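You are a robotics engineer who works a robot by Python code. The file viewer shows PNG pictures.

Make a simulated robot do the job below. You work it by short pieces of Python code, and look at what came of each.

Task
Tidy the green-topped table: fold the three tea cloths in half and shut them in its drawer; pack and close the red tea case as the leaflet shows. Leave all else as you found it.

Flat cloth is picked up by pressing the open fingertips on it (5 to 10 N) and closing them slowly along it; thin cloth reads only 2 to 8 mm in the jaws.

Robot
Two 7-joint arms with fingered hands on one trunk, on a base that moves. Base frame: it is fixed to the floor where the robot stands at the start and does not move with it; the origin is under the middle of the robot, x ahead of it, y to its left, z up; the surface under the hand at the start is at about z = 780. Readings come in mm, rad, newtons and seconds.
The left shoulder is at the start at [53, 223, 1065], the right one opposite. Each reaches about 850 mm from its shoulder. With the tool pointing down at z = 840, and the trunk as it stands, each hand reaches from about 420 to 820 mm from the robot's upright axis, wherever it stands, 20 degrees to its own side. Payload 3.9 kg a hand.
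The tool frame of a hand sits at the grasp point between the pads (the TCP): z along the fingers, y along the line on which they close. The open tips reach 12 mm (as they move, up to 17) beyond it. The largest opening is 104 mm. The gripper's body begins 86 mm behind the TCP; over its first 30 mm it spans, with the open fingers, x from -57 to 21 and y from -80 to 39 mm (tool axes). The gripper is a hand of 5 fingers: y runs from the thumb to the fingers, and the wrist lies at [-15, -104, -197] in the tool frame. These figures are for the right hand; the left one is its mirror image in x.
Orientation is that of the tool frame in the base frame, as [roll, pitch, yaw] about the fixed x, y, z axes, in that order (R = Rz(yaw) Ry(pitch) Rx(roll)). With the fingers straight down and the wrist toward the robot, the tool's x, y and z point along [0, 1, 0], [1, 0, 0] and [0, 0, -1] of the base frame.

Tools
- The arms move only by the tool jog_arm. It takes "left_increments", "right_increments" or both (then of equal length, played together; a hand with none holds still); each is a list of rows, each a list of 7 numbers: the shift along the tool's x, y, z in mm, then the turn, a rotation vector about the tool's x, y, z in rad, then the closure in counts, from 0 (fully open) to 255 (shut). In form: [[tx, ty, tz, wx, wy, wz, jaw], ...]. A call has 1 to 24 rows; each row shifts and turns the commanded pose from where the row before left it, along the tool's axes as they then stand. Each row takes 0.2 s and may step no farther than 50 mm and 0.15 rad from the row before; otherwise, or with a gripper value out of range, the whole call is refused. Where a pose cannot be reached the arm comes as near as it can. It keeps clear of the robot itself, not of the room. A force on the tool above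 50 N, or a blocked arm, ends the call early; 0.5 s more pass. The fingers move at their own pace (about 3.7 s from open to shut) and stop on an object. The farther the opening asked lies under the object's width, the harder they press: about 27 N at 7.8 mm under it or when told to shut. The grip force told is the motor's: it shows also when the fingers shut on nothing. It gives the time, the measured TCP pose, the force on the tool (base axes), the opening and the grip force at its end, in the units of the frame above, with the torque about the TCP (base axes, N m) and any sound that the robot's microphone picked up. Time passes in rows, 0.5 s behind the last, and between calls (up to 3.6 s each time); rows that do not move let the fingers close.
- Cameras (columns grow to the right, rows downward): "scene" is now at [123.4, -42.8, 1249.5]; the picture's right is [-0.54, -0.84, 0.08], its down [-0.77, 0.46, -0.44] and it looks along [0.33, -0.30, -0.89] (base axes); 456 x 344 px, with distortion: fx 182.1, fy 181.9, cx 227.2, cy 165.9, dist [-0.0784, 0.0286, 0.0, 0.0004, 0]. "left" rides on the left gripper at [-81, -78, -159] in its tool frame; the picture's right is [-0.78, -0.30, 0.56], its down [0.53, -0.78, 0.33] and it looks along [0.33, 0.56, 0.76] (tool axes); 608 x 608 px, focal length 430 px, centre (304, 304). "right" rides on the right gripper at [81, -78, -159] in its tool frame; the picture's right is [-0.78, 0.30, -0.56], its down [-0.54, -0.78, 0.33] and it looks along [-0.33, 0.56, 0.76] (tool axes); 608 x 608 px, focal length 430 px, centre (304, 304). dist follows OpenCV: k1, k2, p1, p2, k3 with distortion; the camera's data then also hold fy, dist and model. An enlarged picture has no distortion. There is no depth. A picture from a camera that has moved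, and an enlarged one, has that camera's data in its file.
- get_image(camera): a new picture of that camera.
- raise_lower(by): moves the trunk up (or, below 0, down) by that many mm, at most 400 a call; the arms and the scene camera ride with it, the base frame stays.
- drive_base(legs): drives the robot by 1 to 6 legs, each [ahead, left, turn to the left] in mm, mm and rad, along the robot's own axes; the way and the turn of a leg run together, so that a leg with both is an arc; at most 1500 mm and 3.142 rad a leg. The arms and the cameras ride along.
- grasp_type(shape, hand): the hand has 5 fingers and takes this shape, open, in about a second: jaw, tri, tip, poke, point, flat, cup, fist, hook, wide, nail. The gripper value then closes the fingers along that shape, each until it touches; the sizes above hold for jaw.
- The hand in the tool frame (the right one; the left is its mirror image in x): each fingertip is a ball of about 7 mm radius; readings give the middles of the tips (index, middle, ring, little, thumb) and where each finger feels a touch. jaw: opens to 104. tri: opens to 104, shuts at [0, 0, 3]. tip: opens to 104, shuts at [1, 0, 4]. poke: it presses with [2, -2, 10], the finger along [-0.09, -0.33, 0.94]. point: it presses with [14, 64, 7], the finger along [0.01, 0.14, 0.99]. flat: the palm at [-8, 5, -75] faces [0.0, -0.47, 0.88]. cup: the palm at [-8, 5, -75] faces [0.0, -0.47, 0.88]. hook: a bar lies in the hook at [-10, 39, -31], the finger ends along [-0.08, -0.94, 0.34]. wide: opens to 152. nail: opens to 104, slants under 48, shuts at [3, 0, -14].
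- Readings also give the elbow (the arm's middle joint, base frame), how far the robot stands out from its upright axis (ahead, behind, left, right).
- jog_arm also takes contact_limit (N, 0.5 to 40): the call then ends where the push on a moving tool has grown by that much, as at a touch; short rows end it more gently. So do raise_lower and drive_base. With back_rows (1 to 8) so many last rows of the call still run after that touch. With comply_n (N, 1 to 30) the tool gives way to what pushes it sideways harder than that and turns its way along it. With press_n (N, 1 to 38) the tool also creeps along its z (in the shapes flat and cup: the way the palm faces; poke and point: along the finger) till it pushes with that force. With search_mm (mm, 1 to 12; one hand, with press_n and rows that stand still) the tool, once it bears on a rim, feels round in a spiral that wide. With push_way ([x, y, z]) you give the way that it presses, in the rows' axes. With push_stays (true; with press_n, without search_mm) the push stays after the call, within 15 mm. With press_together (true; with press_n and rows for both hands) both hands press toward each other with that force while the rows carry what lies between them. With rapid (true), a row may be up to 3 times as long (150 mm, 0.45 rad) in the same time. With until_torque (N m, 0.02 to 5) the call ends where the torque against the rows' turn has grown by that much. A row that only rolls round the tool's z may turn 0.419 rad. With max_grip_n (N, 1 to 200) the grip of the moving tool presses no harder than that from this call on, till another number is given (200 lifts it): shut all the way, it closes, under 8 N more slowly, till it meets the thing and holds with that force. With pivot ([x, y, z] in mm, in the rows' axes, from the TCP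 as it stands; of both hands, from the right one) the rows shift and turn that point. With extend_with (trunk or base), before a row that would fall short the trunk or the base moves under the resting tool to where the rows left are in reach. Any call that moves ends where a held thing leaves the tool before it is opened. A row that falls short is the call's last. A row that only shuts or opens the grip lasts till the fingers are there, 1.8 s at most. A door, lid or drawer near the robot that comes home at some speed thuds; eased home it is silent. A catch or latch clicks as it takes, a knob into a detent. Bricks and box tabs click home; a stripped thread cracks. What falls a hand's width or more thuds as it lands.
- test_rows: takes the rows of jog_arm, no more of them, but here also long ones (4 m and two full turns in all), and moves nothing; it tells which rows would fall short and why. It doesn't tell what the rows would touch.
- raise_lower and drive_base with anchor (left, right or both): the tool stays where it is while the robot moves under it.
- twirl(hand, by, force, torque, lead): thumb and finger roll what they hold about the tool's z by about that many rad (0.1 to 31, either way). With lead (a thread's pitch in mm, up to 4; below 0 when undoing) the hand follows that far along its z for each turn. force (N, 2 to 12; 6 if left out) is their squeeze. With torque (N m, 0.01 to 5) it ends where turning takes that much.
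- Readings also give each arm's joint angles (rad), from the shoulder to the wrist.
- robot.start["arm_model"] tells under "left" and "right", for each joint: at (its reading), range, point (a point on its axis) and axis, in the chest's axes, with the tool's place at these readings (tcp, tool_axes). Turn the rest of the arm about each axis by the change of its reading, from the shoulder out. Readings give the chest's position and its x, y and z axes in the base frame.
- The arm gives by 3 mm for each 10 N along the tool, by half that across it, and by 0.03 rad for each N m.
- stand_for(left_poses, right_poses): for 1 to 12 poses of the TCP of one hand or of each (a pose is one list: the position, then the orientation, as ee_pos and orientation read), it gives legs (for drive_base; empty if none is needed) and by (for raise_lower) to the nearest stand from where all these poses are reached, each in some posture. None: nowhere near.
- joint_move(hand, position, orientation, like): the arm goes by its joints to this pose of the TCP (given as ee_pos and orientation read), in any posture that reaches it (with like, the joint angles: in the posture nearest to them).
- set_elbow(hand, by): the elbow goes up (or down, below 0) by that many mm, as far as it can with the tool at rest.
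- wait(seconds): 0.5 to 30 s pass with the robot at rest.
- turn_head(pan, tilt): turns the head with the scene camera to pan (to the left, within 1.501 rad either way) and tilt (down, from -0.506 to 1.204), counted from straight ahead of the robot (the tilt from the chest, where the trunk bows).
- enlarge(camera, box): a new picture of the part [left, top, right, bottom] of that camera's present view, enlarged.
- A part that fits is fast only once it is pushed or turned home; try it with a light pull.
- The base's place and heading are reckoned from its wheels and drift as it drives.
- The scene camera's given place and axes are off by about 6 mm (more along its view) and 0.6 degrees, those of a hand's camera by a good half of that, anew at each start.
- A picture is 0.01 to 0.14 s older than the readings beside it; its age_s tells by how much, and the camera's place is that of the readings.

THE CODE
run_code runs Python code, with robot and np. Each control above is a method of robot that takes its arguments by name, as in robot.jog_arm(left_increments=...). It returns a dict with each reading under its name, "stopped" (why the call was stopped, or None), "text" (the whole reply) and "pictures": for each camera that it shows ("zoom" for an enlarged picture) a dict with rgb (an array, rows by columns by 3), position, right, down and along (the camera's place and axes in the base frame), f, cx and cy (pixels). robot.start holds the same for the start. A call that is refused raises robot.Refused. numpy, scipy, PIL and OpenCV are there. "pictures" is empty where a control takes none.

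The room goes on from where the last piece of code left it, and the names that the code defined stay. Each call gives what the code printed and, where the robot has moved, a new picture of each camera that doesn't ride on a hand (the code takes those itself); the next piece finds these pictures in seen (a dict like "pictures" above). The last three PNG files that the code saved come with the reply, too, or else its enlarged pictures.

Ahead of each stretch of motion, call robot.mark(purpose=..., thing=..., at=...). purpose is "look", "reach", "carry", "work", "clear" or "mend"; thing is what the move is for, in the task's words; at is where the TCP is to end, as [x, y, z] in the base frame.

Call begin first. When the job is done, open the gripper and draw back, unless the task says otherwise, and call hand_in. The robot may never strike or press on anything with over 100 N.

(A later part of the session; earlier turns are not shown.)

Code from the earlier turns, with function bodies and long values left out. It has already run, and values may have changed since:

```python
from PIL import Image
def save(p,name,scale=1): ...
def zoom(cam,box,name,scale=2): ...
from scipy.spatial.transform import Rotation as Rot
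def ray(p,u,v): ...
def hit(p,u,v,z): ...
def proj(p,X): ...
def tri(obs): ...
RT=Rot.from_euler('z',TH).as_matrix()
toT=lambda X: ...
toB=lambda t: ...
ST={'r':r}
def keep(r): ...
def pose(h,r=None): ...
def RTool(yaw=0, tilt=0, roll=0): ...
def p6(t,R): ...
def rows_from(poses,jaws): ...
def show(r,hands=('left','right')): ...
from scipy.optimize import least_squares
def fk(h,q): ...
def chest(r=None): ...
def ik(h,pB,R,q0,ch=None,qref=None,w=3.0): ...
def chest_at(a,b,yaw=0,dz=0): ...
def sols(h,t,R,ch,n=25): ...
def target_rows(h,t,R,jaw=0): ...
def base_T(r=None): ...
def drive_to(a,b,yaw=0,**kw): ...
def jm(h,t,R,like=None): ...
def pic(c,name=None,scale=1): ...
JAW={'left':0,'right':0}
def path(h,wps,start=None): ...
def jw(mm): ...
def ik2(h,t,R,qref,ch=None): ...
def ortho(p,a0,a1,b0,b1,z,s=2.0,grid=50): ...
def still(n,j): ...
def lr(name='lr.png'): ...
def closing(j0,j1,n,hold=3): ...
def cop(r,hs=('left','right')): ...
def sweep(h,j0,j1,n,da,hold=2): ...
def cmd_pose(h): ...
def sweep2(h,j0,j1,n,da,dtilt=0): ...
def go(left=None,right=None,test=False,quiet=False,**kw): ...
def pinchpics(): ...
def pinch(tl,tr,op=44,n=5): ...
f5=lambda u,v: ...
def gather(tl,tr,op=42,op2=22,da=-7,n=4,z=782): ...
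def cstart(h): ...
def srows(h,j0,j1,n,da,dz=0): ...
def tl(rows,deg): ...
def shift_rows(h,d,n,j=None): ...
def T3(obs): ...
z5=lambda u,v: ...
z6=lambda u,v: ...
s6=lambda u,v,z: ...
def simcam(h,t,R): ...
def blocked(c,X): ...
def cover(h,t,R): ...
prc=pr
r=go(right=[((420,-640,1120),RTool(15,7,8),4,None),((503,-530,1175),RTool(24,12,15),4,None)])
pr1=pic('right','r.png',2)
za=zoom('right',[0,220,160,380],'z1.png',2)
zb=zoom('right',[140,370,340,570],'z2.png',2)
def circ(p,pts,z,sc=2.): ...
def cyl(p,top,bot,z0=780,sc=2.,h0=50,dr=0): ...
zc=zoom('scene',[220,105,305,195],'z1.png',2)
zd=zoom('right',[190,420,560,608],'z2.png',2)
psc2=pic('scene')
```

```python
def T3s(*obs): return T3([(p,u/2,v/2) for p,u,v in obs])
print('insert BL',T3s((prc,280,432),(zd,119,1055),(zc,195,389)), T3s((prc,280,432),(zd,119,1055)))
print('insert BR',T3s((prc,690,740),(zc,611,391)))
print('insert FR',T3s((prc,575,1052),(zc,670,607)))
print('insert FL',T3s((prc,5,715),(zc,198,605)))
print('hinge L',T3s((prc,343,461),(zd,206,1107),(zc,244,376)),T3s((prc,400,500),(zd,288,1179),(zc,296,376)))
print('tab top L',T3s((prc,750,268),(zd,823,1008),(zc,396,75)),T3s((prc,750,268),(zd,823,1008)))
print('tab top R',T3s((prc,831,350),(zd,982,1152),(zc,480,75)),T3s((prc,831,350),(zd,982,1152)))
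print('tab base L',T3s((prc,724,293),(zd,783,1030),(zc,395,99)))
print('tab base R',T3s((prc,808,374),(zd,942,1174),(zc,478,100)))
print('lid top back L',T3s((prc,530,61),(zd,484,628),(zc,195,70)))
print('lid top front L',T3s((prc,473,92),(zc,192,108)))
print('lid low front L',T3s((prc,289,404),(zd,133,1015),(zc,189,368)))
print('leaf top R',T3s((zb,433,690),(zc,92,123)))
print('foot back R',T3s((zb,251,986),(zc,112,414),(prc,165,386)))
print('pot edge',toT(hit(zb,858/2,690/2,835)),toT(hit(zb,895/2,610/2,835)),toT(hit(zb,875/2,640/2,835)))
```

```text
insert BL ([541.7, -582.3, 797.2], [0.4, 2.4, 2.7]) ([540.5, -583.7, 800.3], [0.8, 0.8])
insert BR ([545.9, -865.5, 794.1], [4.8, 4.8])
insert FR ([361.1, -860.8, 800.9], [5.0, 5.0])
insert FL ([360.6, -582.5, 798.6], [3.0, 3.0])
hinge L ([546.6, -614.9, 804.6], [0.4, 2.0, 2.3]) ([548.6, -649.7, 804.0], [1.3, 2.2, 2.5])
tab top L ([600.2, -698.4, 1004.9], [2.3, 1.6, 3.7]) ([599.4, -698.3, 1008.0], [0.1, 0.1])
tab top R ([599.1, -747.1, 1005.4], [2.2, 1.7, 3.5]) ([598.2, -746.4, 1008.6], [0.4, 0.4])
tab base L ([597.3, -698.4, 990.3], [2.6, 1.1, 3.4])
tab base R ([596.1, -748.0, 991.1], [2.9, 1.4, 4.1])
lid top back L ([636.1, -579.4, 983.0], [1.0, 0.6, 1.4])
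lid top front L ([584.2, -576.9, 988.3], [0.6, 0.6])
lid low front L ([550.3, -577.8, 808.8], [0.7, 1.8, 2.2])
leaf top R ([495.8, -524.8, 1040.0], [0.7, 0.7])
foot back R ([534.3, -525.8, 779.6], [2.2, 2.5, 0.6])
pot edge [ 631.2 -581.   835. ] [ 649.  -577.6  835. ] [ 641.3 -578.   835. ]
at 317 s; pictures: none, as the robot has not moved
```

```python
def trows(h,wps):
    return robot.test_rows(**{h+'_increments':path(h,wps)})['text']
a0,b0,_=base_T()
for z in (780,700):
    wps=[((a0+350,b0+60,z),RTool(-70,0,0),4,None),((a0-30,b0+20,z),RTool(-90,-10,0),19,None)]
    print(z,trows('left',wps)[:1500])
```

```text
780 left hand would fall short: row 15, 16, 17, 18, 19, 20, 21, 22, 23 (row 15: the arm would meet the robot's body; short by 12.0 mm and 0.017 rad; no clear posture reaches the last pose from here; it does with the base -100.0 mm ahead and 0.0 to the left; it does with the tool turned by [0.105, 0.506, 0.087] rad about the base axes; with extend_with the robot looks for a place from which the rows are in reach)
left fingertips at the last pose, as now bent (base frame): [[-94.0, -307.0, 772.0], [-78.0, -309.0, 772.0], [-62.0, -314.0, 776.0], [-48.0, -321.0, 787.0], [-81.0, -268.0, 780.0]]
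700 left hand would fall short: row 16, 17, 18, 19, 20, 21, 22, 23 (row 16: the arm would meet the robot's body; short by 11.0 mm and 0.017 rad; no clear posture reaches the last pose from here; it does with the base -71.0 mm ahead and 71.0 to the left; it does with the tool turned by [-0.506, 0.105, 0.0] rad about the base axes; with extend_with the robot looks for a place from which the rows are in reach)
left fingertips at the last pose, as now bent (base frame): [[-94.0, -307.0, 692.0], [-77.0, -309.0, 692.0], [-62.0, -314.0, 696.0], [-48.0, -321.0, 707.0], [-80.0, -269.0, 700.0]]
at 317 s; pictures: scene
```

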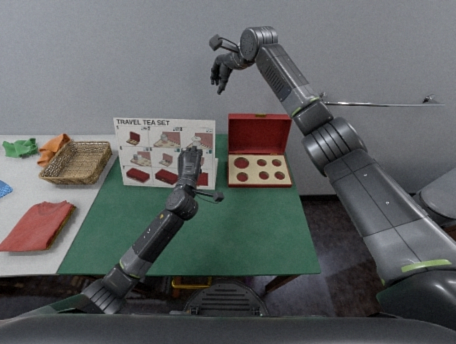

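```python
import re
def probe(z,ang,db=20,a1=-120):
    R=RTool(*ang)
    P=path('left',[((a0+330,b0+db,z),R,3,None)])
    st=(toB((a0+330,b0+db,z)),R)
    P+=path('left',[((a0+a1,b0+db,z),R,21,None)],st)
    t=robot.test_rows(left_increments=P)['text']
    m=re.search(r'\(row (\d+): ([^;]*); short by ([\d.]+)',t)
    if not m: return 'all'
    k=int(m.group(1)); a=330+(a1-330)*(k-3)/21
    return k,round(a+float(m.group(3))),m.group(2)
for z in (700,780,860,950):
    for ang in [(-150,40,0),(-170,30,0),(-120,40,0),(0,-60,0)]:
        print(z,ang,probe(z,ang))
```

```text
700 (-150, 40, 0) (3, 403, 'the arm is stretched')
700 (-170, 30, 0) (3, 407, 'joint 4 at its end (1 is at the shoulder)')
700 (-120, 40, 0) (3, 342, 'the arm is stretched')
700 (0, -60, 0) (23, -82, "the arm would meet the robot's body")
780 (-150, 40, 0) (3, 347, 'joint 4 at its end (1 is at the shoulder)')
780 (-170, 30, 0) (3, 349, 'joint 6 at its end (1 is at the shoulder)')
780 (-120, 40, 0) (21, -32, "the arm would meet the robot's body")
780 (0, -60, 0) (21, -39, "the arm would meet the robot's body")
860 (-150, 40, 0) (18, 29, "the arm would meet the robot's body")
860 (-170, 30, 0) (17, 39, "the arm would meet the robot's body")
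860 (-120, 40, 0) (17, 34, "the arm would meet the robot's body")
860 (0, -60, 0) (19, 3, "the arm would meet the robot's body")
950 (-150, 40, 0) (16, 60, "the arm would meet the robot's body")
950 (-170, 30, 0) (16, 66, "the arm would meet the robot's body")
950 (-120, 40, 0) (16, 55, "the arm would meet the robot's body")
950 (0, -60, 0) (16, 56, "the arm would meet the robot's body")
at 317 s; pictures: scene
```

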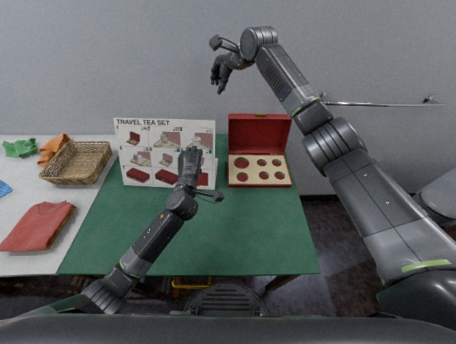

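```python
cp0,cR0=chest(); bT=base_T()
def chest_for(a,b,dz=0):
    return cp0+RT@np.array([a-bT[0],b-bT[1],dz]),cR0
def chk(h,name,t,ang,ch,qref=(1.0,.4,-.9,1.2,.8,-1.2,.7)):
    q,e,pts=ik2(h,np.array(t,float),RTool(*ang),qref,ch)
    print(h[0],name.ljust(10),'err %.1f'%e,q.round(2),'elb',pts[3].round(),'wr',pts[5].round())
    return q,pts
ch=chest_for(-30,-535)
for n,t,ang in [('leaf',(490,-310,1022),(0,-25,0)),('leafset',(195,-10,1022),(90,-25,0)),('tab',(598,-722,1000),(0,12,0)),('tab2',(598,-715,1000),(-15,10,0)),('tabL',(381,-715,904),(-15,55,0)),('caddy',(621,-139,832),(15,0,0)),('A',(617,-225,812),(5,0,0)),('B',(636,-314,812),(0,0,0)),('lid',(633,-428,797),(-10,0,0)),('lid5',(633,-428,797),(-10,7,0)),
   ('pot h',(485,-646,850),(-25,0,0)),('cad h',(400,-646,836),(-25,0,0)),('BL',(487,-743,816),(-35,0,0)),('FL',(407,-744,816),(-35,0,0)),('BR',(487,-816,816),(-35,0,0))]:
    chk('left',n,t,ang,ch)
for n,t,ang in [('pot',(660,-612,820),(10,0,0)),('pot10',(660,-612,820),(10,10,0)),('C',(640,-720,812),(0,0,0)),('D',(650,-810,812),(0,5,0)),('lid',(633,-428,797),(25,0,0)),('pot h',(485,-646,825),(10,0,0)),('BR',(487,-816,816),(0,0,0)),('FR',(407,-816,816),(0,0,0)),('stage',(260,-800,812),(0,0,0)),('tab',(598,-722,1000),(0,-15,0))]:
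    chk('right',n,t,ang,ch)
```

```text
l leaf       err 0.0 [ 1.1  0.6 -0.9  1.5  1.  -1.8  0.6] elb [ 239. -135. 1151.] wr [ 479. -295. 1245.]
l leafset    err 0.0 [ 1.1  2.  -1.3  2.1  1.4 -1.4  1.8] elb [-114.   -4. 1314.] wr [ 180.  -21. 1245.]
l tab        err 10.1 [ 1.4 -0.4 -1.6  0.6  0.6 -1.1  1.3] elb [ 276. -450. 1201.] wr [ 449. -697. 1171.]
l tab2       err 0.0 [ 1.2 -0.3 -1.2  0.7  0.4 -1.   0.8] elb [ 274. -433. 1166.] wr [ 469. -665. 1176.]
l tabL       err 0.0 [ 0.7 -0.1 -1.8  1.4 -0.9 -1.4  1.8] elb [ 193. -350. 1006.] wr [ 171. -643.  932.]
l caddy      err 0.0 [ 0.9  0.6 -0.9  0.8  0.7 -0.8  0.5] elb [ 221. -149. 1098.] wr [ 516. -152. 1029.]
l A          err 0.0 [ 0.9  0.5 -1.   0.8  0.7 -0.8  0.5] elb [ 222. -169. 1081.] wr [ 512. -219. 1009.]
l B          err 0.0 [ 1.   0.3 -1.   0.8  0.7 -0.8  0.5] elb [ 248. -222. 1083.] wr [ 532. -299. 1009.]
l lid        err 0.0 [ 1.   0.1 -1.1  0.6  0.7 -0.7  0.4] elb [ 262. -292. 1083.] wr [ 533. -395.  994.]
l lid5       err 0.0 [ 0.9  0.2 -1.1  0.8  0.5 -0.6  0.6] elb [ 247. -267. 1065.] wr [ 510. -391.  980.]
l pot h      err 0.0 [ 0.9  0.  -1.2  1.2  0.4 -1.1  0.8] elb [ 242. -328. 1054.] wr [ 397. -588. 1047.]
l cad h      err 0.0 [ 0.8  0.1 -1.3  1.5  0.2 -1.2  0.9] elb [ 212. -303. 1020.] wr [ 312. -588. 1033.]
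l BL         err 0.0 [ 0.9 -0.3 -1.3  0.7  0.5 -0.8  0.5] elb [ 231. -436. 1080.] wr [ 410. -671. 1013.]
l FL         err 0.0 [ 0.8 -0.2 -1.4  1.1  0.3 -1.   0.8] elb [ 217. -392. 1040.] wr [ 330. -672. 1013.]
l BR         err 43.1 [ 1.  -0.4 -1.6  0.7  0.7 -0.7  0.7] elb [ 239. -450. 1104.] wr [ 387. -700. 1017.]
r pot        err 3.7 [ 1.1 -0.1 -1.   0.1  0.8 -0.6  0.1] elb [ 280. -701. 1131.] wr [ 556. -646. 1018.]
r pot10      err 0.0 [ 1.   0.1 -1.1  0.6  0.5 -0.6  0.6] elb [ 261. -765. 1084.] wr [ 528. -651.  996.]
r C          err 0.0 [ 1.   0.2 -1.   0.7  0.6 -0.8  0.5] elb [ 255. -821. 1086.] wr [ 536. -735. 1009.]
r D          err 0.0 [ 1.   0.4 -1.   0.7  0.7 -0.6  0.3] elb [ 241. -865. 1086.] wr [ 529. -825.  999.]
r lid        err 42.3 [ 1.1 -0.4 -1.1  0.1  0.7 -0.5  0.1] elb [ 253. -626. 1125.] wr [ 503. -505. 1004.]
r pot h      err 0.0 [ 0.7  0.5 -1.1  1.6  0.4 -1.1  0.8] elb [ 180. -902. 1038.] wr [ 385. -679. 1022.]
r BR         err 0.0 [ 0.6  0.8 -0.9  1.6  0.5 -0.9  0.8] elb [ 126. -984. 1067.] wr [ 383. -831. 1013.]
r FR         err 0.0 [ 0.4  1.  -0.9  1.9  0.4 -0.9  1. ] elb [   75. -1019.  1081.] wr [ 303. -831. 1013.]
r stage      err 0.0 [ 0.2  1.2 -1.1  2.2  0.  -1.   1.4] elb [   14. -1057.  1125.] wr [ 156. -815. 1009.]
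r tab        err 0.0 [ 1.2  0.4 -0.9  1.   0.8 -1.4  0.5] elb [ 278. -862. 1161.] wr [ 548. -737. 1218.]
at 317 s; pictures: none, as the robot has not moved
```

```python
robot.mark(purpose='reach',thing='leaflet (it bars the way to the parts)',at=toB([500,-310,1090]).tolist())
r=go(left=[((335,-400,1040),RTool(0,15,0),5,jw(45)),((344,-342,1092),RTool(-2,-20,0),5,None)],
     right=[((380,-740,1130),RTool(20,6,7),5,jw(70)),((230,-960,1030),RTool(18,0,0),5,None)])
r=drive_to(-32,-535,0,contact_limit=8) if False else drive_to(-32,-535,0)
show(r)
pl=pic('left','l.png',2); ps=pic('scene','s.png',2)
```

```text
Traceback (most recent call last):
  File "code109", line 2, in <module>
    r=go(left=[((335,-400,1040),RTool(0,15,0),5,jw(45)),((344,-342,1092),RTool(-2,-20,0),5,None)],
  File "code38", line 16, in go
    r=keep(robot.jog_arm(**a,**kw))
           ~~~~~~~~~~~~~^^^^^^^^^^
Refused: row 4 steps farther than a row can; nothing moved
at 317 s; pictures: scene
```

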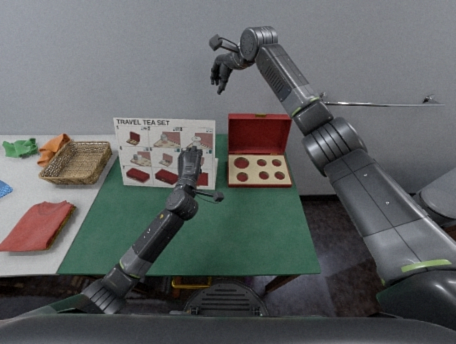

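```python
robot.mark(purpose='reach',thing='leaflet (it bars the way to the parts)',at=toB([500,-310,1090]).tolist())
r=go(left=[((335,-400,1040),RTool(0,15,0),6,jw(45)),((344,-342,1092),RTool(-2,-20,0),7,None)],
     right=[((380,-730,1125),RTool(20,6,7),6,jw(70)),((230,-960,1030),RTool(18,0,0),7,None)])
r=drive_to(-32,-535,0)
show(r)
pl=pic('left','l.png',2); ps=pic('scene','s.png',2)
```

```text
stopped: None t 320.3 base [-186.  -566.9] 0.003 chest [-213.7 -570.3 1255.6]
  left T [ 343.5 -343.8 1093.2] z [-0.34, 0.01, -0.94] y [0.94, -0.03, -0.34] F [-0.3  0.4  0.3] w 45.0 g 0.0 elb [  98.4 -209.2 1135. ] q [1.096, 0.463, -0.531, 1.491, 0.773, -1.984, 0.445]
  right T [ 232.  -961.3 1028.9] z [-0.0, 0.0, -1.0] y [0.95, 0.31, 0.0] F [ 0.4 -0.8  0.2] w 68.4 g 0.1 elb [ -145.7 -1117.9  1227. ] q [0.339, 1.477, -0.365, 1.981, 1.386, -0.939, 0.154]
  > left joints allow a turn about the tool's z of: [1.571, -1.92]
  > right joints allow a turn about the tool's z of: [2.618, -3.142]
stopped: None t 322.5 base [ -38.6 -540.6] -0.001 chest [ -63.1 -538.8 1255.6]
  left T [ 494.3 -313.  1093.2] z [-0.34, 0.01, -0.94] y [0.94, -0.03, -0.34] F [-0.6 -0.   0.1] w 45.0 g 0.0 elb [ 249.3 -178.2 1135. ] q [1.096, 0.463, -0.531, 1.491, 0.773, -1.984, 0.445]
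  right T [ 381.9 -930.2 1029.2] z [0.0, 0.0, -1.0] y [0.95, 0.31, 0.0] F [ 0.7 -0.3 -0.1] w 68.4 g 0.0 elb [    3.9 -1086.1  1227. ] q [0.337, 1.48, -0.365, 1.983, 1.388, -0.935, 0.154]
at 322 s; pictures: scene, l.png, s.png
```

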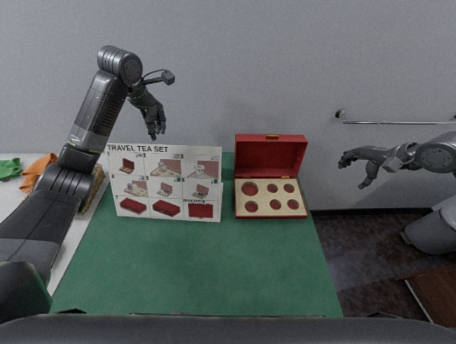

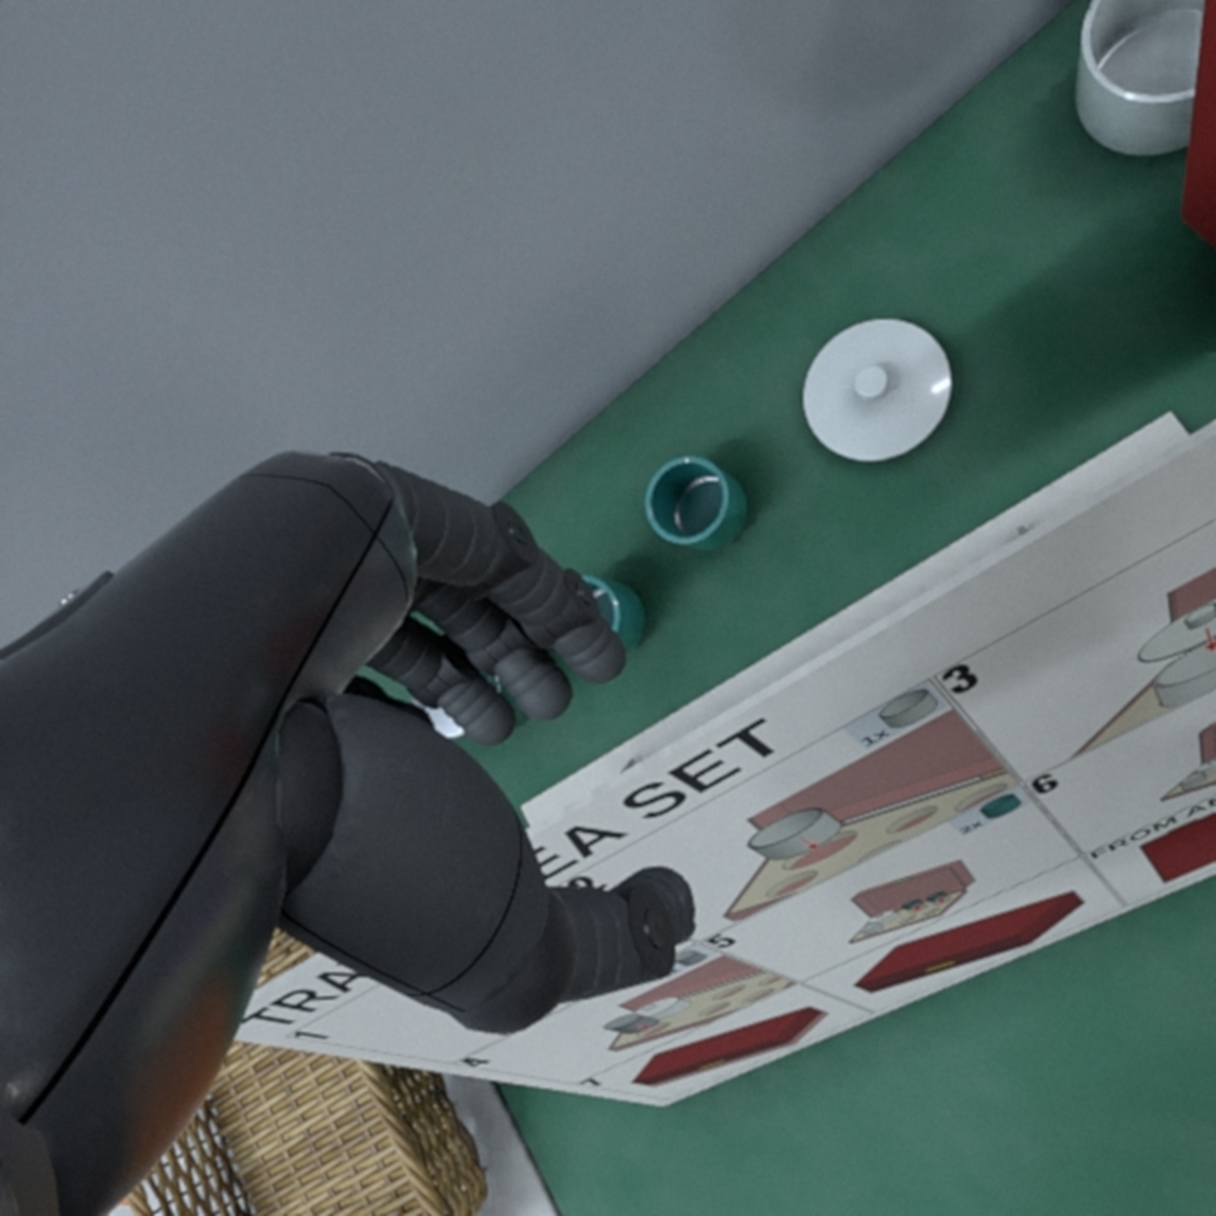

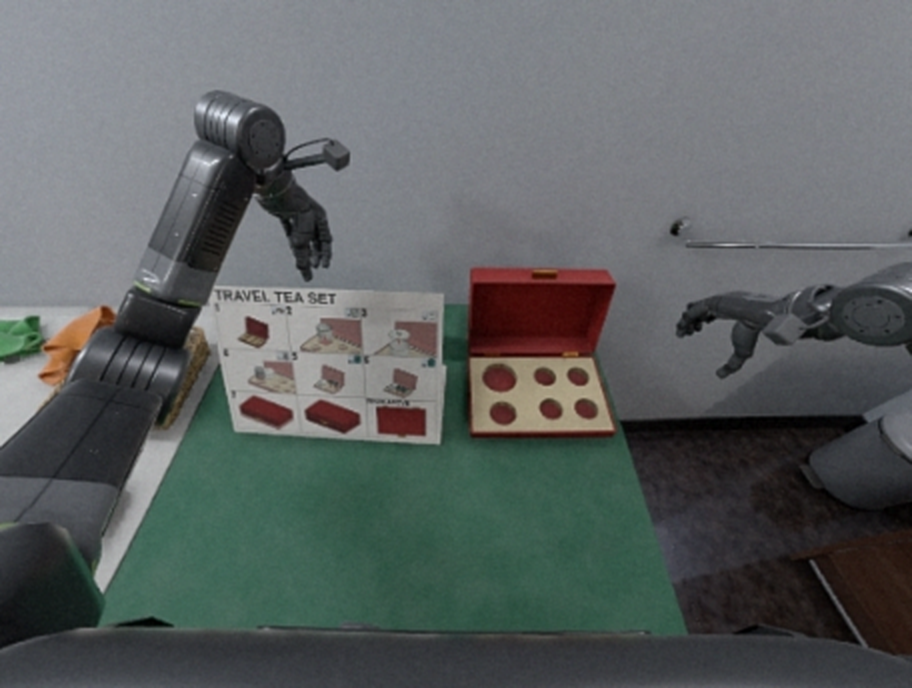

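```python
pl1=pl; ps1=ps
ze=zoom('left',[500,0,608,108],'z1.png',2)
zf=zoom('scene',[95,130,235,235],'z2.png',2)
print(toT(pl['position']))
print('knob',T3s((pl,870,381),(zb,265,240)))
print('cupB',circ(pl,[(646,503),(688,457),(733,503),(692,547)],821))
print('lid',circ(pl,[(803,395),(882,319),(952,383),(870,461)],786))
print('foot BR',toT(hit(pl,1170/2,411/2,783)),'foot BL',toT(hit(pl,522/2,805/2,783)),'front L',toT(hit(pl,667/2,1105/2,780)))
for u,v in [(700,725),(900,600),(1100,487),(1200,428),(240,1015)]: print('top back edge',toT(hit(pl,u/2,v/2,1040)))
```

```text
[ 472.  -393.3 1269.1]
knob ([638.2, -422.3, 779.6], [4.2, 4.2])
cupB (array([ 628.4, -306. ,   25.4]), np.float64(0.1566224786282966))
lid (array([ 626.3, -419.1,   39.2]), np.float64(0.09059835349403045))
foot BR [ 528.7 -518.3  783. ] foot BL [546.8 -99.3 783. ] front L [351.8 -88.8 780. ]
top back edge [ 497.9 -316.8 1040. ]
top back edge [ 496.5 -379.9 1040. ]
top back edge [ 493.  -431.3 1040. ]
top back edge [ 491.9 -454.4 1040. ]
top back edge [ 501.6 -112.8 1040. ]
at 322 s; pictures: z1.png, z2.png
```

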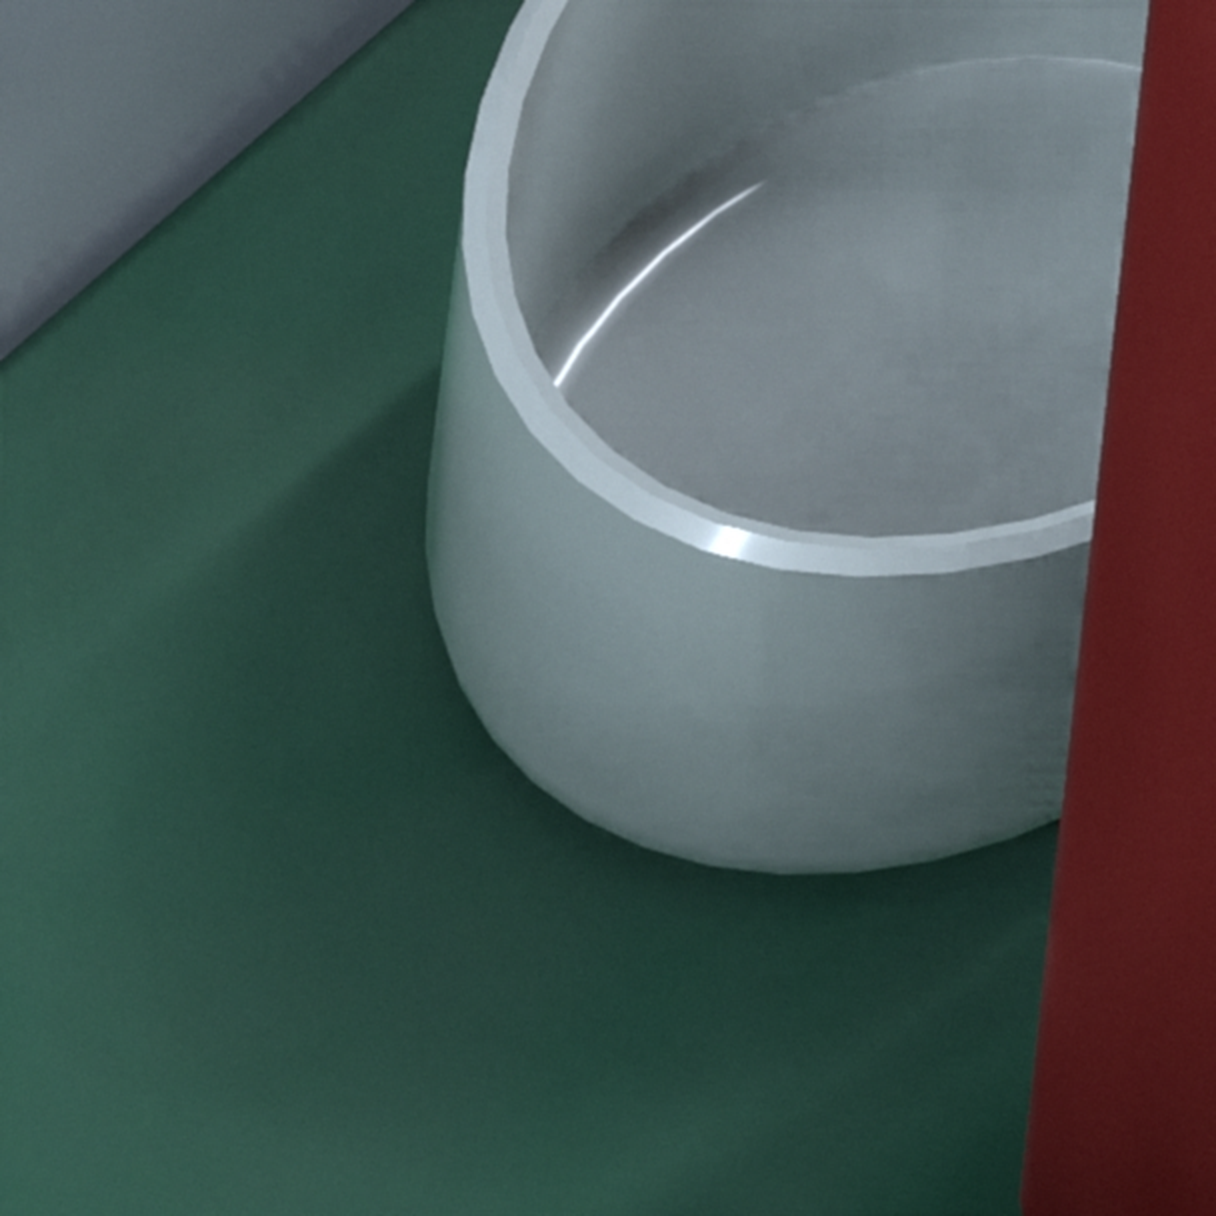

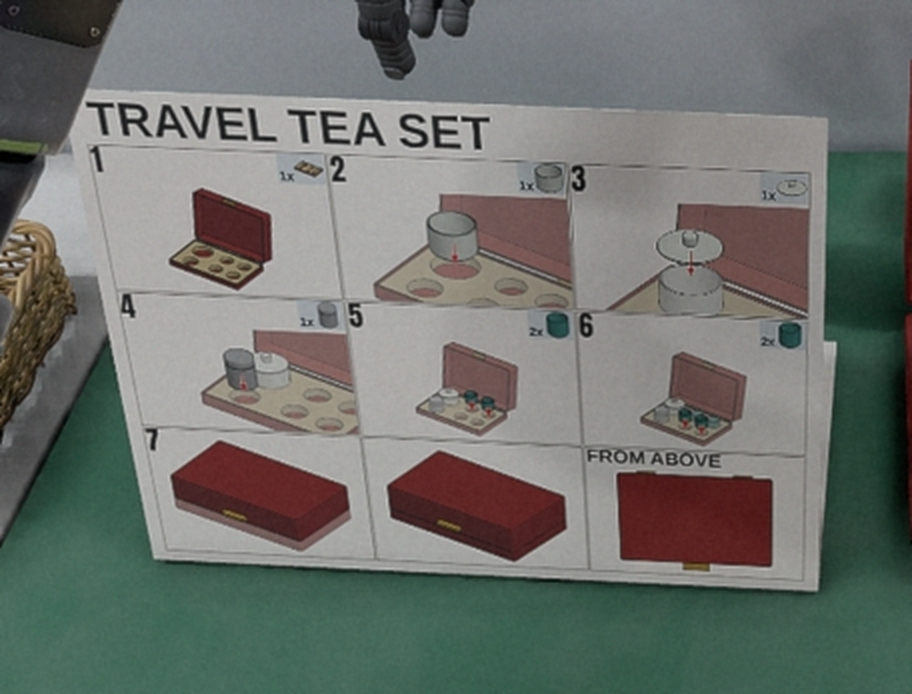

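```python
print('pot',cyl(ze,[(523,0),(480,105),(463,215),(490,355),(570,475),(700,553),(870,576),(1050,551)],[(490,735),(600,823),(800,874),(1000,842)],dr=1.5))
print('leaf bottom L',toT(hit(zf,155/2,559/2,780)),'R',toT(hit(zf,819/2,591/2,780)))
print('T right top',T3s((pl,762,718),(zf,489,117)),' T foot',T3s((pl,776,752),(zf,474,148)))
print('3 corner',T3s((pl,935,675),(zf,570,163)))
print('5 corner',T3s((pl,704,940),(zf,347,302)))
print('top R',T3s((zb,433,690),(zf,828,118)))
print('top L',toT(hit(zf,90/2,88/2,1040)))
print(ST['r']['left_fingertips'])
```

```text
pot (array([ 666.3, -610.6,   37.8,   48.1]), np.float64(0.28))
leaf bottom L [364.9 -89.6 780. ] R [ 341.3 -513.1  780. ]
T right top ([490.6, -337.5, 1044.0], [3.5, 3.5])  T foot ([481.5, -329.9, 1029.8], [1.5, 1.5])
3 corner ([477.7, -378.4, 1021.0], [3.7, 3.7])
5 corner ([439.5, -245.5, 949.8], [2.4, 2.4])
top R ([497.5, -523.9, 1035.7], [1.4, 1.4])
top L [ 519.8 -112.9 1040. ]
[[-6.6, 29.3, 4.2], [11.0, 29.0, 4.5], [27.1, 29.9, 0.1], [41.7, 31.8, -12.9], [0.1, -30.6, 2.7]]
at 322 s; pictures: none, as the robot has not moved
```

```python
robot.mark(purpose='reach',thing='leaflet, top edge',at=toB([487,-306,1016]).tolist())
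r=go(left=[((507,-308,1056),RTool(-2.5,-25,0),3,jw(36)),((487,-306,1016),RTool(-2.5,-27,0),4,jw(26))],contact_limit=6)
pl=pic('left','l.png',2)
```

```text
stopped: None t 326.8 base [ -38.7 -540.6] -0.001 chest [ -63.2 -538.8 1255.8]
  left T [ 487.4 -305.8 1016. ] z [-0.45, 0.02, -0.89] y [0.89, -0.04, -0.45] F [-0.   0.2  0.4] w 25.5 g 0.0 elb [ 233.9 -163.  1122. ] q [1.037, 0.524, -0.681, 1.403, 0.874, -1.85, 0.452]
  > left joints allow a turn about the tool's z of: [1.571, -1.745]
at 327 s; pictures: scene, l.png
```

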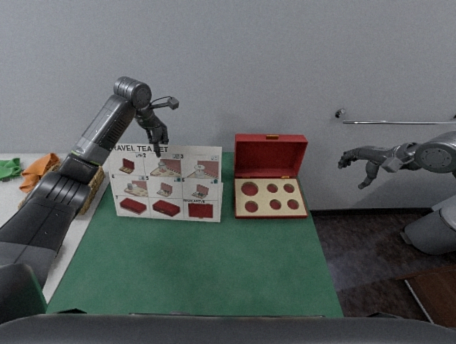

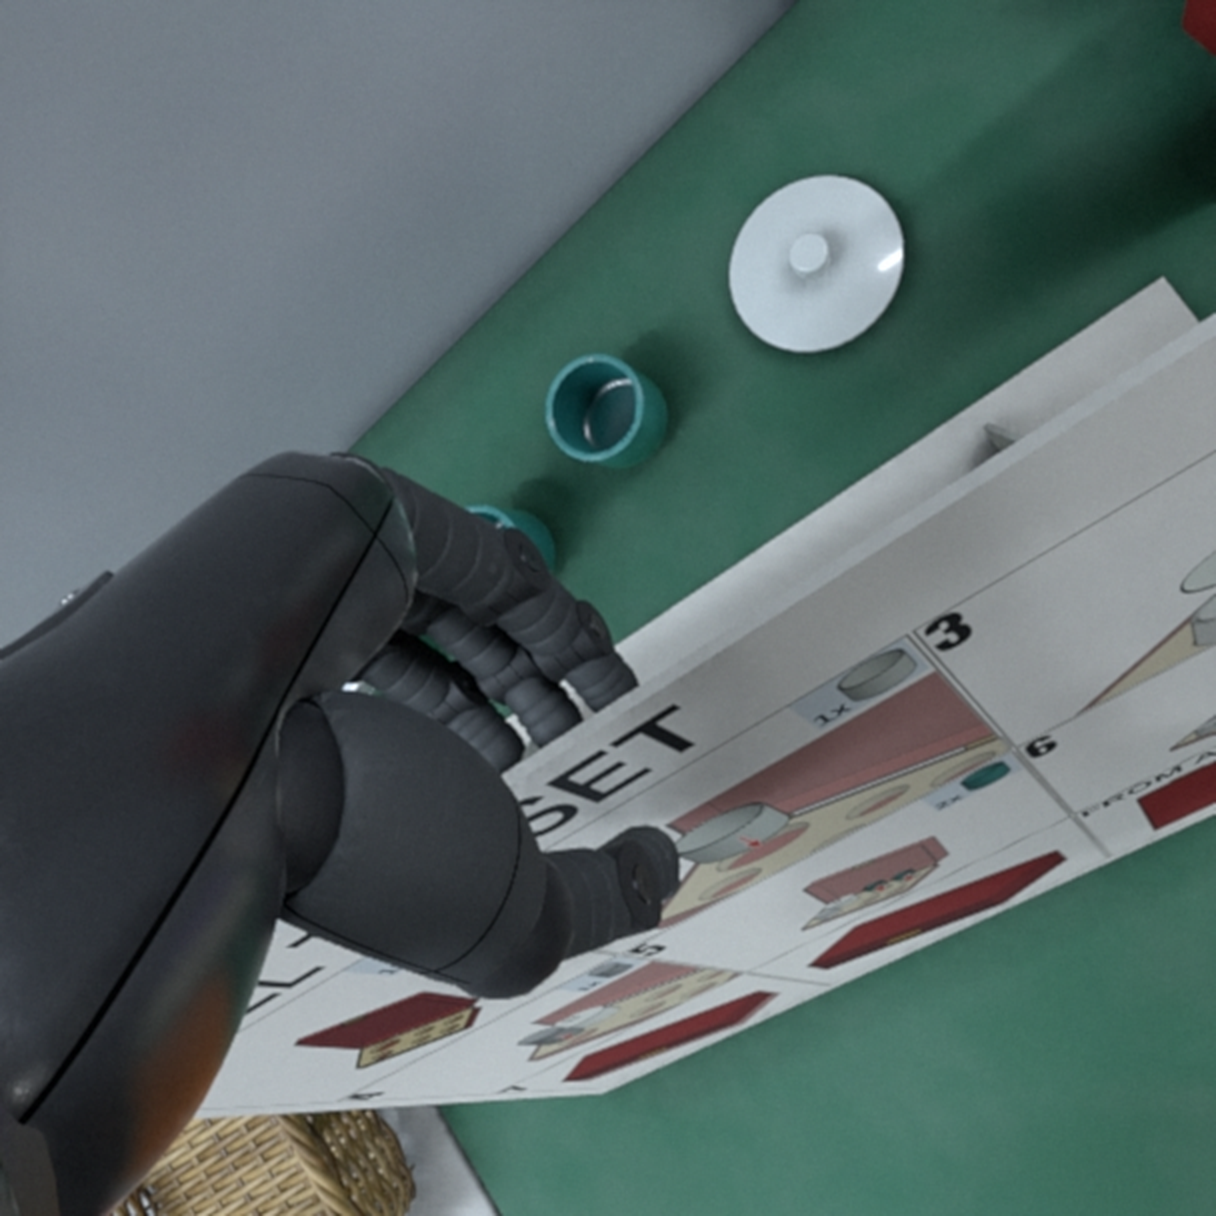

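```python
pl2=pl
pts=[T3s((pl1,762,718),(pl2,672,704)),T3s((pl1,776,752),(pl2,695,744)),T3s((pl1,935,675),(pl2,913,630))]
p,R=pose('left')
for X,e in pts: print(X,e,'tool',(R.T@(toB(X)-p)).round(1))
print('knob',T3s((pl1,870,381),(pl2,808,253)))
```

```text
[490.9, -331.8, 1036.4] [0.3, 0.3] tool [-25.9  -5.  -20.3]
[481.9, -325.6, 1020.6] [0.4, 0.4] tool [-20.1  -6.1  -2. ]
[476.8, -373.9, 1010.7] [0.1, 0.1] tool [-68.5  -4.1   8.2]
knob ([625.6, -418.9, 805.7], [0.0, 0.0])
at 327 s; pictures: none, as the robot has not moved
```

```python
robot.mark(purpose='carry',thing='leaflet, aside',at=toB([470,-306,1024]).tolist())
r=keep(robot.jog_arm(left_increments=[[0,-2,0,0,0,0,jw(12)],[0,0,0,0,0,0,255]],max_grip_n=15)); JAW['left']=255; show(r,['left']); print(r['left_fingertips'])
r=keep(robot.jog_arm(left_increments=shift_rows('left',[-3,0,8],3,255),contact_limit=9)); show(r,['left']); print(r['left_ft_torque'])
pl=pic('left','l.png',2)
```

```text
stopped: None t 328.3 base [ -38.7 -540.6] -0.001 chest [ -63.4 -539.  1255.8]
  left T [ 485.2 -304.9 1016.3] z [-0.45, 0.02, -0.89] y [0.89, -0.04, -0.45] F [-0.6  0.1  1.1] w 0.0 g 15.2 elb [ 232.5 -161.2 1121. ] q [1.033, 0.529, -0.677, 1.412, 0.876, -1.854, 0.456]
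  > left_touch: [[-4.3, -3.6, 3.5], [11.1, -2.7, 2.7], [26.6, -3.0, 0.9], -, [0.7, -6.4, 4.2]]
  > left joints allow a turn about the tool's z of: [1.571, -1.745]
[[-5.3, 2.6, 3.2], [11.2, 4.9, 1.6], [26.4, 1.5, 0.8], [42.7, 3.3, -11.8], [0.3, -11.5, 3.0]]
stopped: None t 329.4 base [ -38.7 -540.6] -0.001 chest [ -63.  -538.6 1256.6]
  left T [ 483.2 -305.1 1023.9] z [-0.45, 0.02, -0.89] y [0.89, -0.05, -0.45] F [-0.2  0.4 -1.9] w 0.0 g 14.9 elb [ 232.6 -152.  1133. ] q [1.07, 0.562, -0.738, 1.428, 0.939, -1.836, 0.489]
  > left_touch: [[-8.0, -1.1, 3.5], [10.6, -3.1, 3.2], [27.2, -3.3, 0.4], -, [0.5, -4.8, 3.1]]
  > left joints allow a turn about the tool's z of: [1.571, -1.745]
[-0.06, -0.05, -0.05]
at 329 s; pictures: scene, l.png
```

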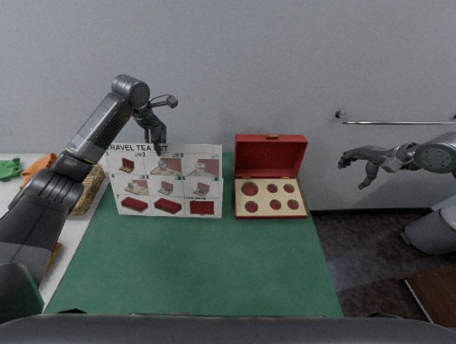

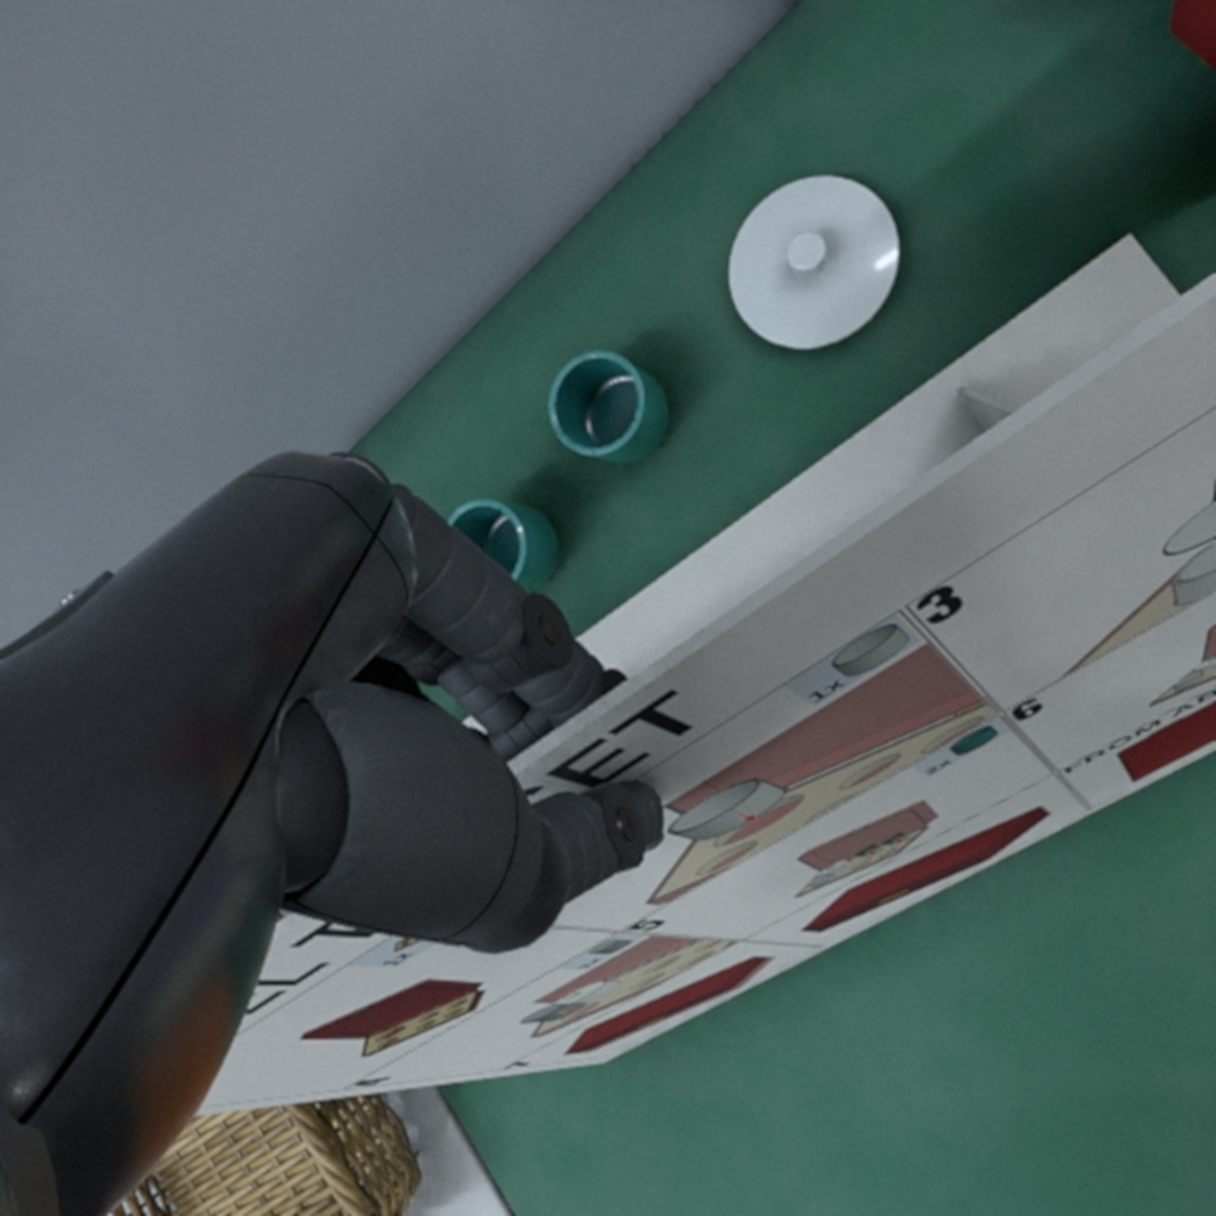

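```python
LEAF0=(np.array([485.2,-304.9,1016.3]),-2.5)
robot.mark(purpose='carry',thing='leaflet, aside to the left edge',at=toB([207,-95,1060]).tolist())
W=[((442,-303,1046),RTool(-2.5,-16,0),3,255),((385,-295,1066),RTool(0,-15,0),3,None),((300,-245,1066),RTool(27,-15,0),5,None),((232,-145,1066),RTool(70,-15,0),8,None),((207,-100,1062),RTool(88,-15,0),5,None)]
go(left=W,test=True)
r=go(left=W); print(r['left_ft_torque'])
pl=pic('left','l.png',1); ps=pic('scene','s.png',2)
```

```text
every row is in reach
left_increments 24 21.7 0.094
stopped: None t 335.5 base [ -38.7 -540.6] -0.001 chest [ -65.1 -537.3 1255.7]
  left T [ 206.2 -102.  1064. ] z [-0.01, -0.26, -0.97] y [0.03, 0.97, -0.26] F [-0.3  0.3 -2.6] w 0.0 g 14.8 elb [ -66.1    5.1 1317. ] q [0.806, 1.84, -0.808, 2.388, 1.389, -1.663, 2.157]
  > left_touch: [[-8.0, -0.9, 3.9], [9.9, -1.8, 1.4], [27.3, -4.4, -1.1], -, [0.5, -3.6, 2.6]]
  > left joints allow a turn about the tool's z of: [4.189, -0.524]
[-0.03, -0.01, -0.02]
at 336 s; pictures: scene, l.png, s.png
```

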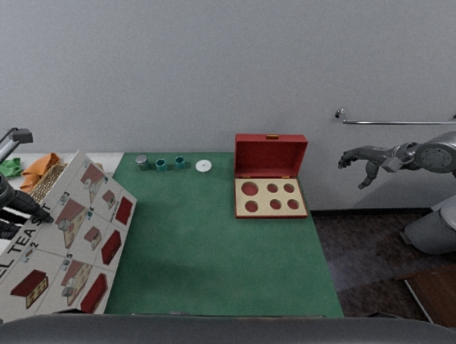

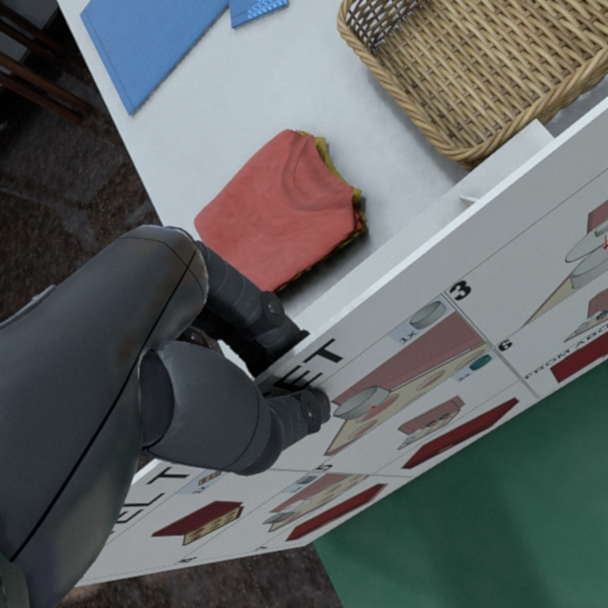

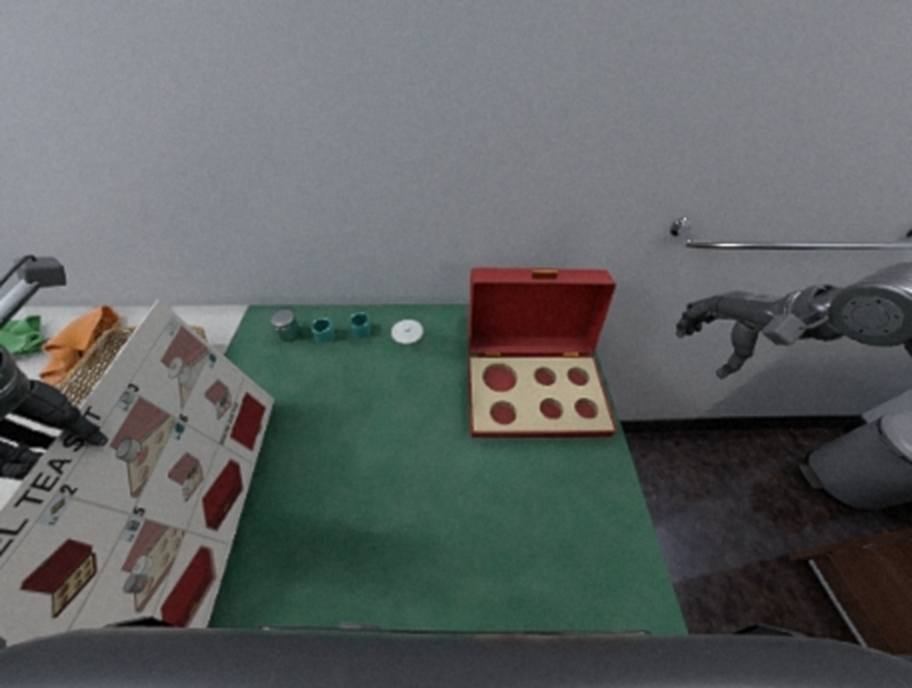

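```python
LP=dict(fBR=(528.7,-518.3,783),c3=(476.8,-373.9,1010.7),bR=(338,-513,780),bL=(354,-88.8,780),tR=(489,-516,1036),c6=(428,-375,925))
P0=LEAF0[0]
def leaf_fit(obs,P1,yaw):
    def X(x,k): return P1+x[3:6]+Rot.from_euler('z',yaw,degrees=True).as_matrix()@Rot.from_rotvec(x[:3]).as_matrix()@(np.array(LP[k])-P0)
    def f(x): return np.r_[np.concatenate([proj(p,toB(X(x,k)))-np.array([u,v]) for p,k,u,v in obs]),x[3:6]*0.7]
    s=least_squares(f,np.zeros(6)); print('rot deg',np.degrees(s.x[:3]).round(1),'shift',s.x[3:].round(1),'res',s.fun[:-3].round(1))
    for k in LP: print(k,X(s.x,k).round())
    return s.x
x=leaf_fit([(pl,'fBR',537,118),(pl,'c3',443,293),(pl,'bL',288,550),(ps,'bR',137,199.5),(ps,'tR',79,150)],toT(pose('left')[0]),90.5)
for u,v in [(470,165),(540,118),(600,80)]: print('basket',toT(hit(pl,u,v,870)),toT(hit(pl,u,v,790)))
print('basket rim tri',T3s((pl1,485,1180),(ps1,208,345)))
print('shirt',toT(hit(pl,365,230,785)),toT(hit(pl,280,290,785)))
```

```text
rot deg [  2.7 -15.8   4.2] shift [ 0.8  1.1 10.3] res [-0.4  2.6  0.5  0.   3.  -2.7 -0.9  3.8 -1.5  3.4]
fBR [403.  22. 854.]
c3 [ 276. -101. 1064.]
bR [ 411. -160.  799.]
bL [ -12. -182.  819.]
tR [ 418.  -84. 1087.]
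c6 [ 276. -125.  968.]
basket [341.   19.9 870. ] [352.8  54.8 790. ]
basket [400.8  15.9 870. ] [425.7  49.8 790. ]
basket [445.8  11.3 870. ] [480.4  44.2 790. ]
basket rim tri ([409.3, -137.9, 1002.1], [6.8, 6.8])
shirt [227.9  71.1 785. ] [100.7  76.9 785. ]
at 336 s; pictures: none, as the robot has not moved
```

```python
robot.mark(purpose='carry',thing='leaflet, aside to the left edge',at=toB([208,-52,1016]).tolist())
r=go(left=[((208,-116,1042),RTool(88,-15,0),3,255),((208,-86,1031),RTool(88,-21,0),3,None),((208,-52,1016),RTool(88,-27,0),3,None)],contact_limit=6); print(r['left_ft_torque'])
pl=pic('left','l.png',1); ps=pic('scene','s.png',2)
```

```text
stopped: stopped in row 4 (left hand): the force on the tool changed by as much as was asked; the commanded pose now lies on the row's line, as far along as the tool got t 337.5 base [ -38.7 -540.6] -0.001 chest [ -65.2 -537.5 1255.7]
  left T [ 207.9 -115.9 1043.9] z [-0.01, -0.26, -0.97] y [0.03, 0.97, -0.26] F [-0.3  1.3  0.4] w 0.0 g 14.6 elb [ -52.4    7.9 1307. ] q [0.768, 1.791, -0.831, 2.416, 1.332, -1.655, 2.234]
  > left_touch: [[-7.1, -0.6, 4.2], [10.0, -1.8, 1.4], [26.9, -3.4, 0.1], -, [0.7, -4.6, 3.0]]
  > left joints allow a turn about the tool's z of: [1.222, -0.524]
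  > stopped in row 4 (left hand): the force on the tool changed by as much as was asked; the commanded pose now lies on the row's line, as far along as the tool got
[-0.07, 0.0, -0.01]
at 337 s; pictures: scene, l.png, s.png
```

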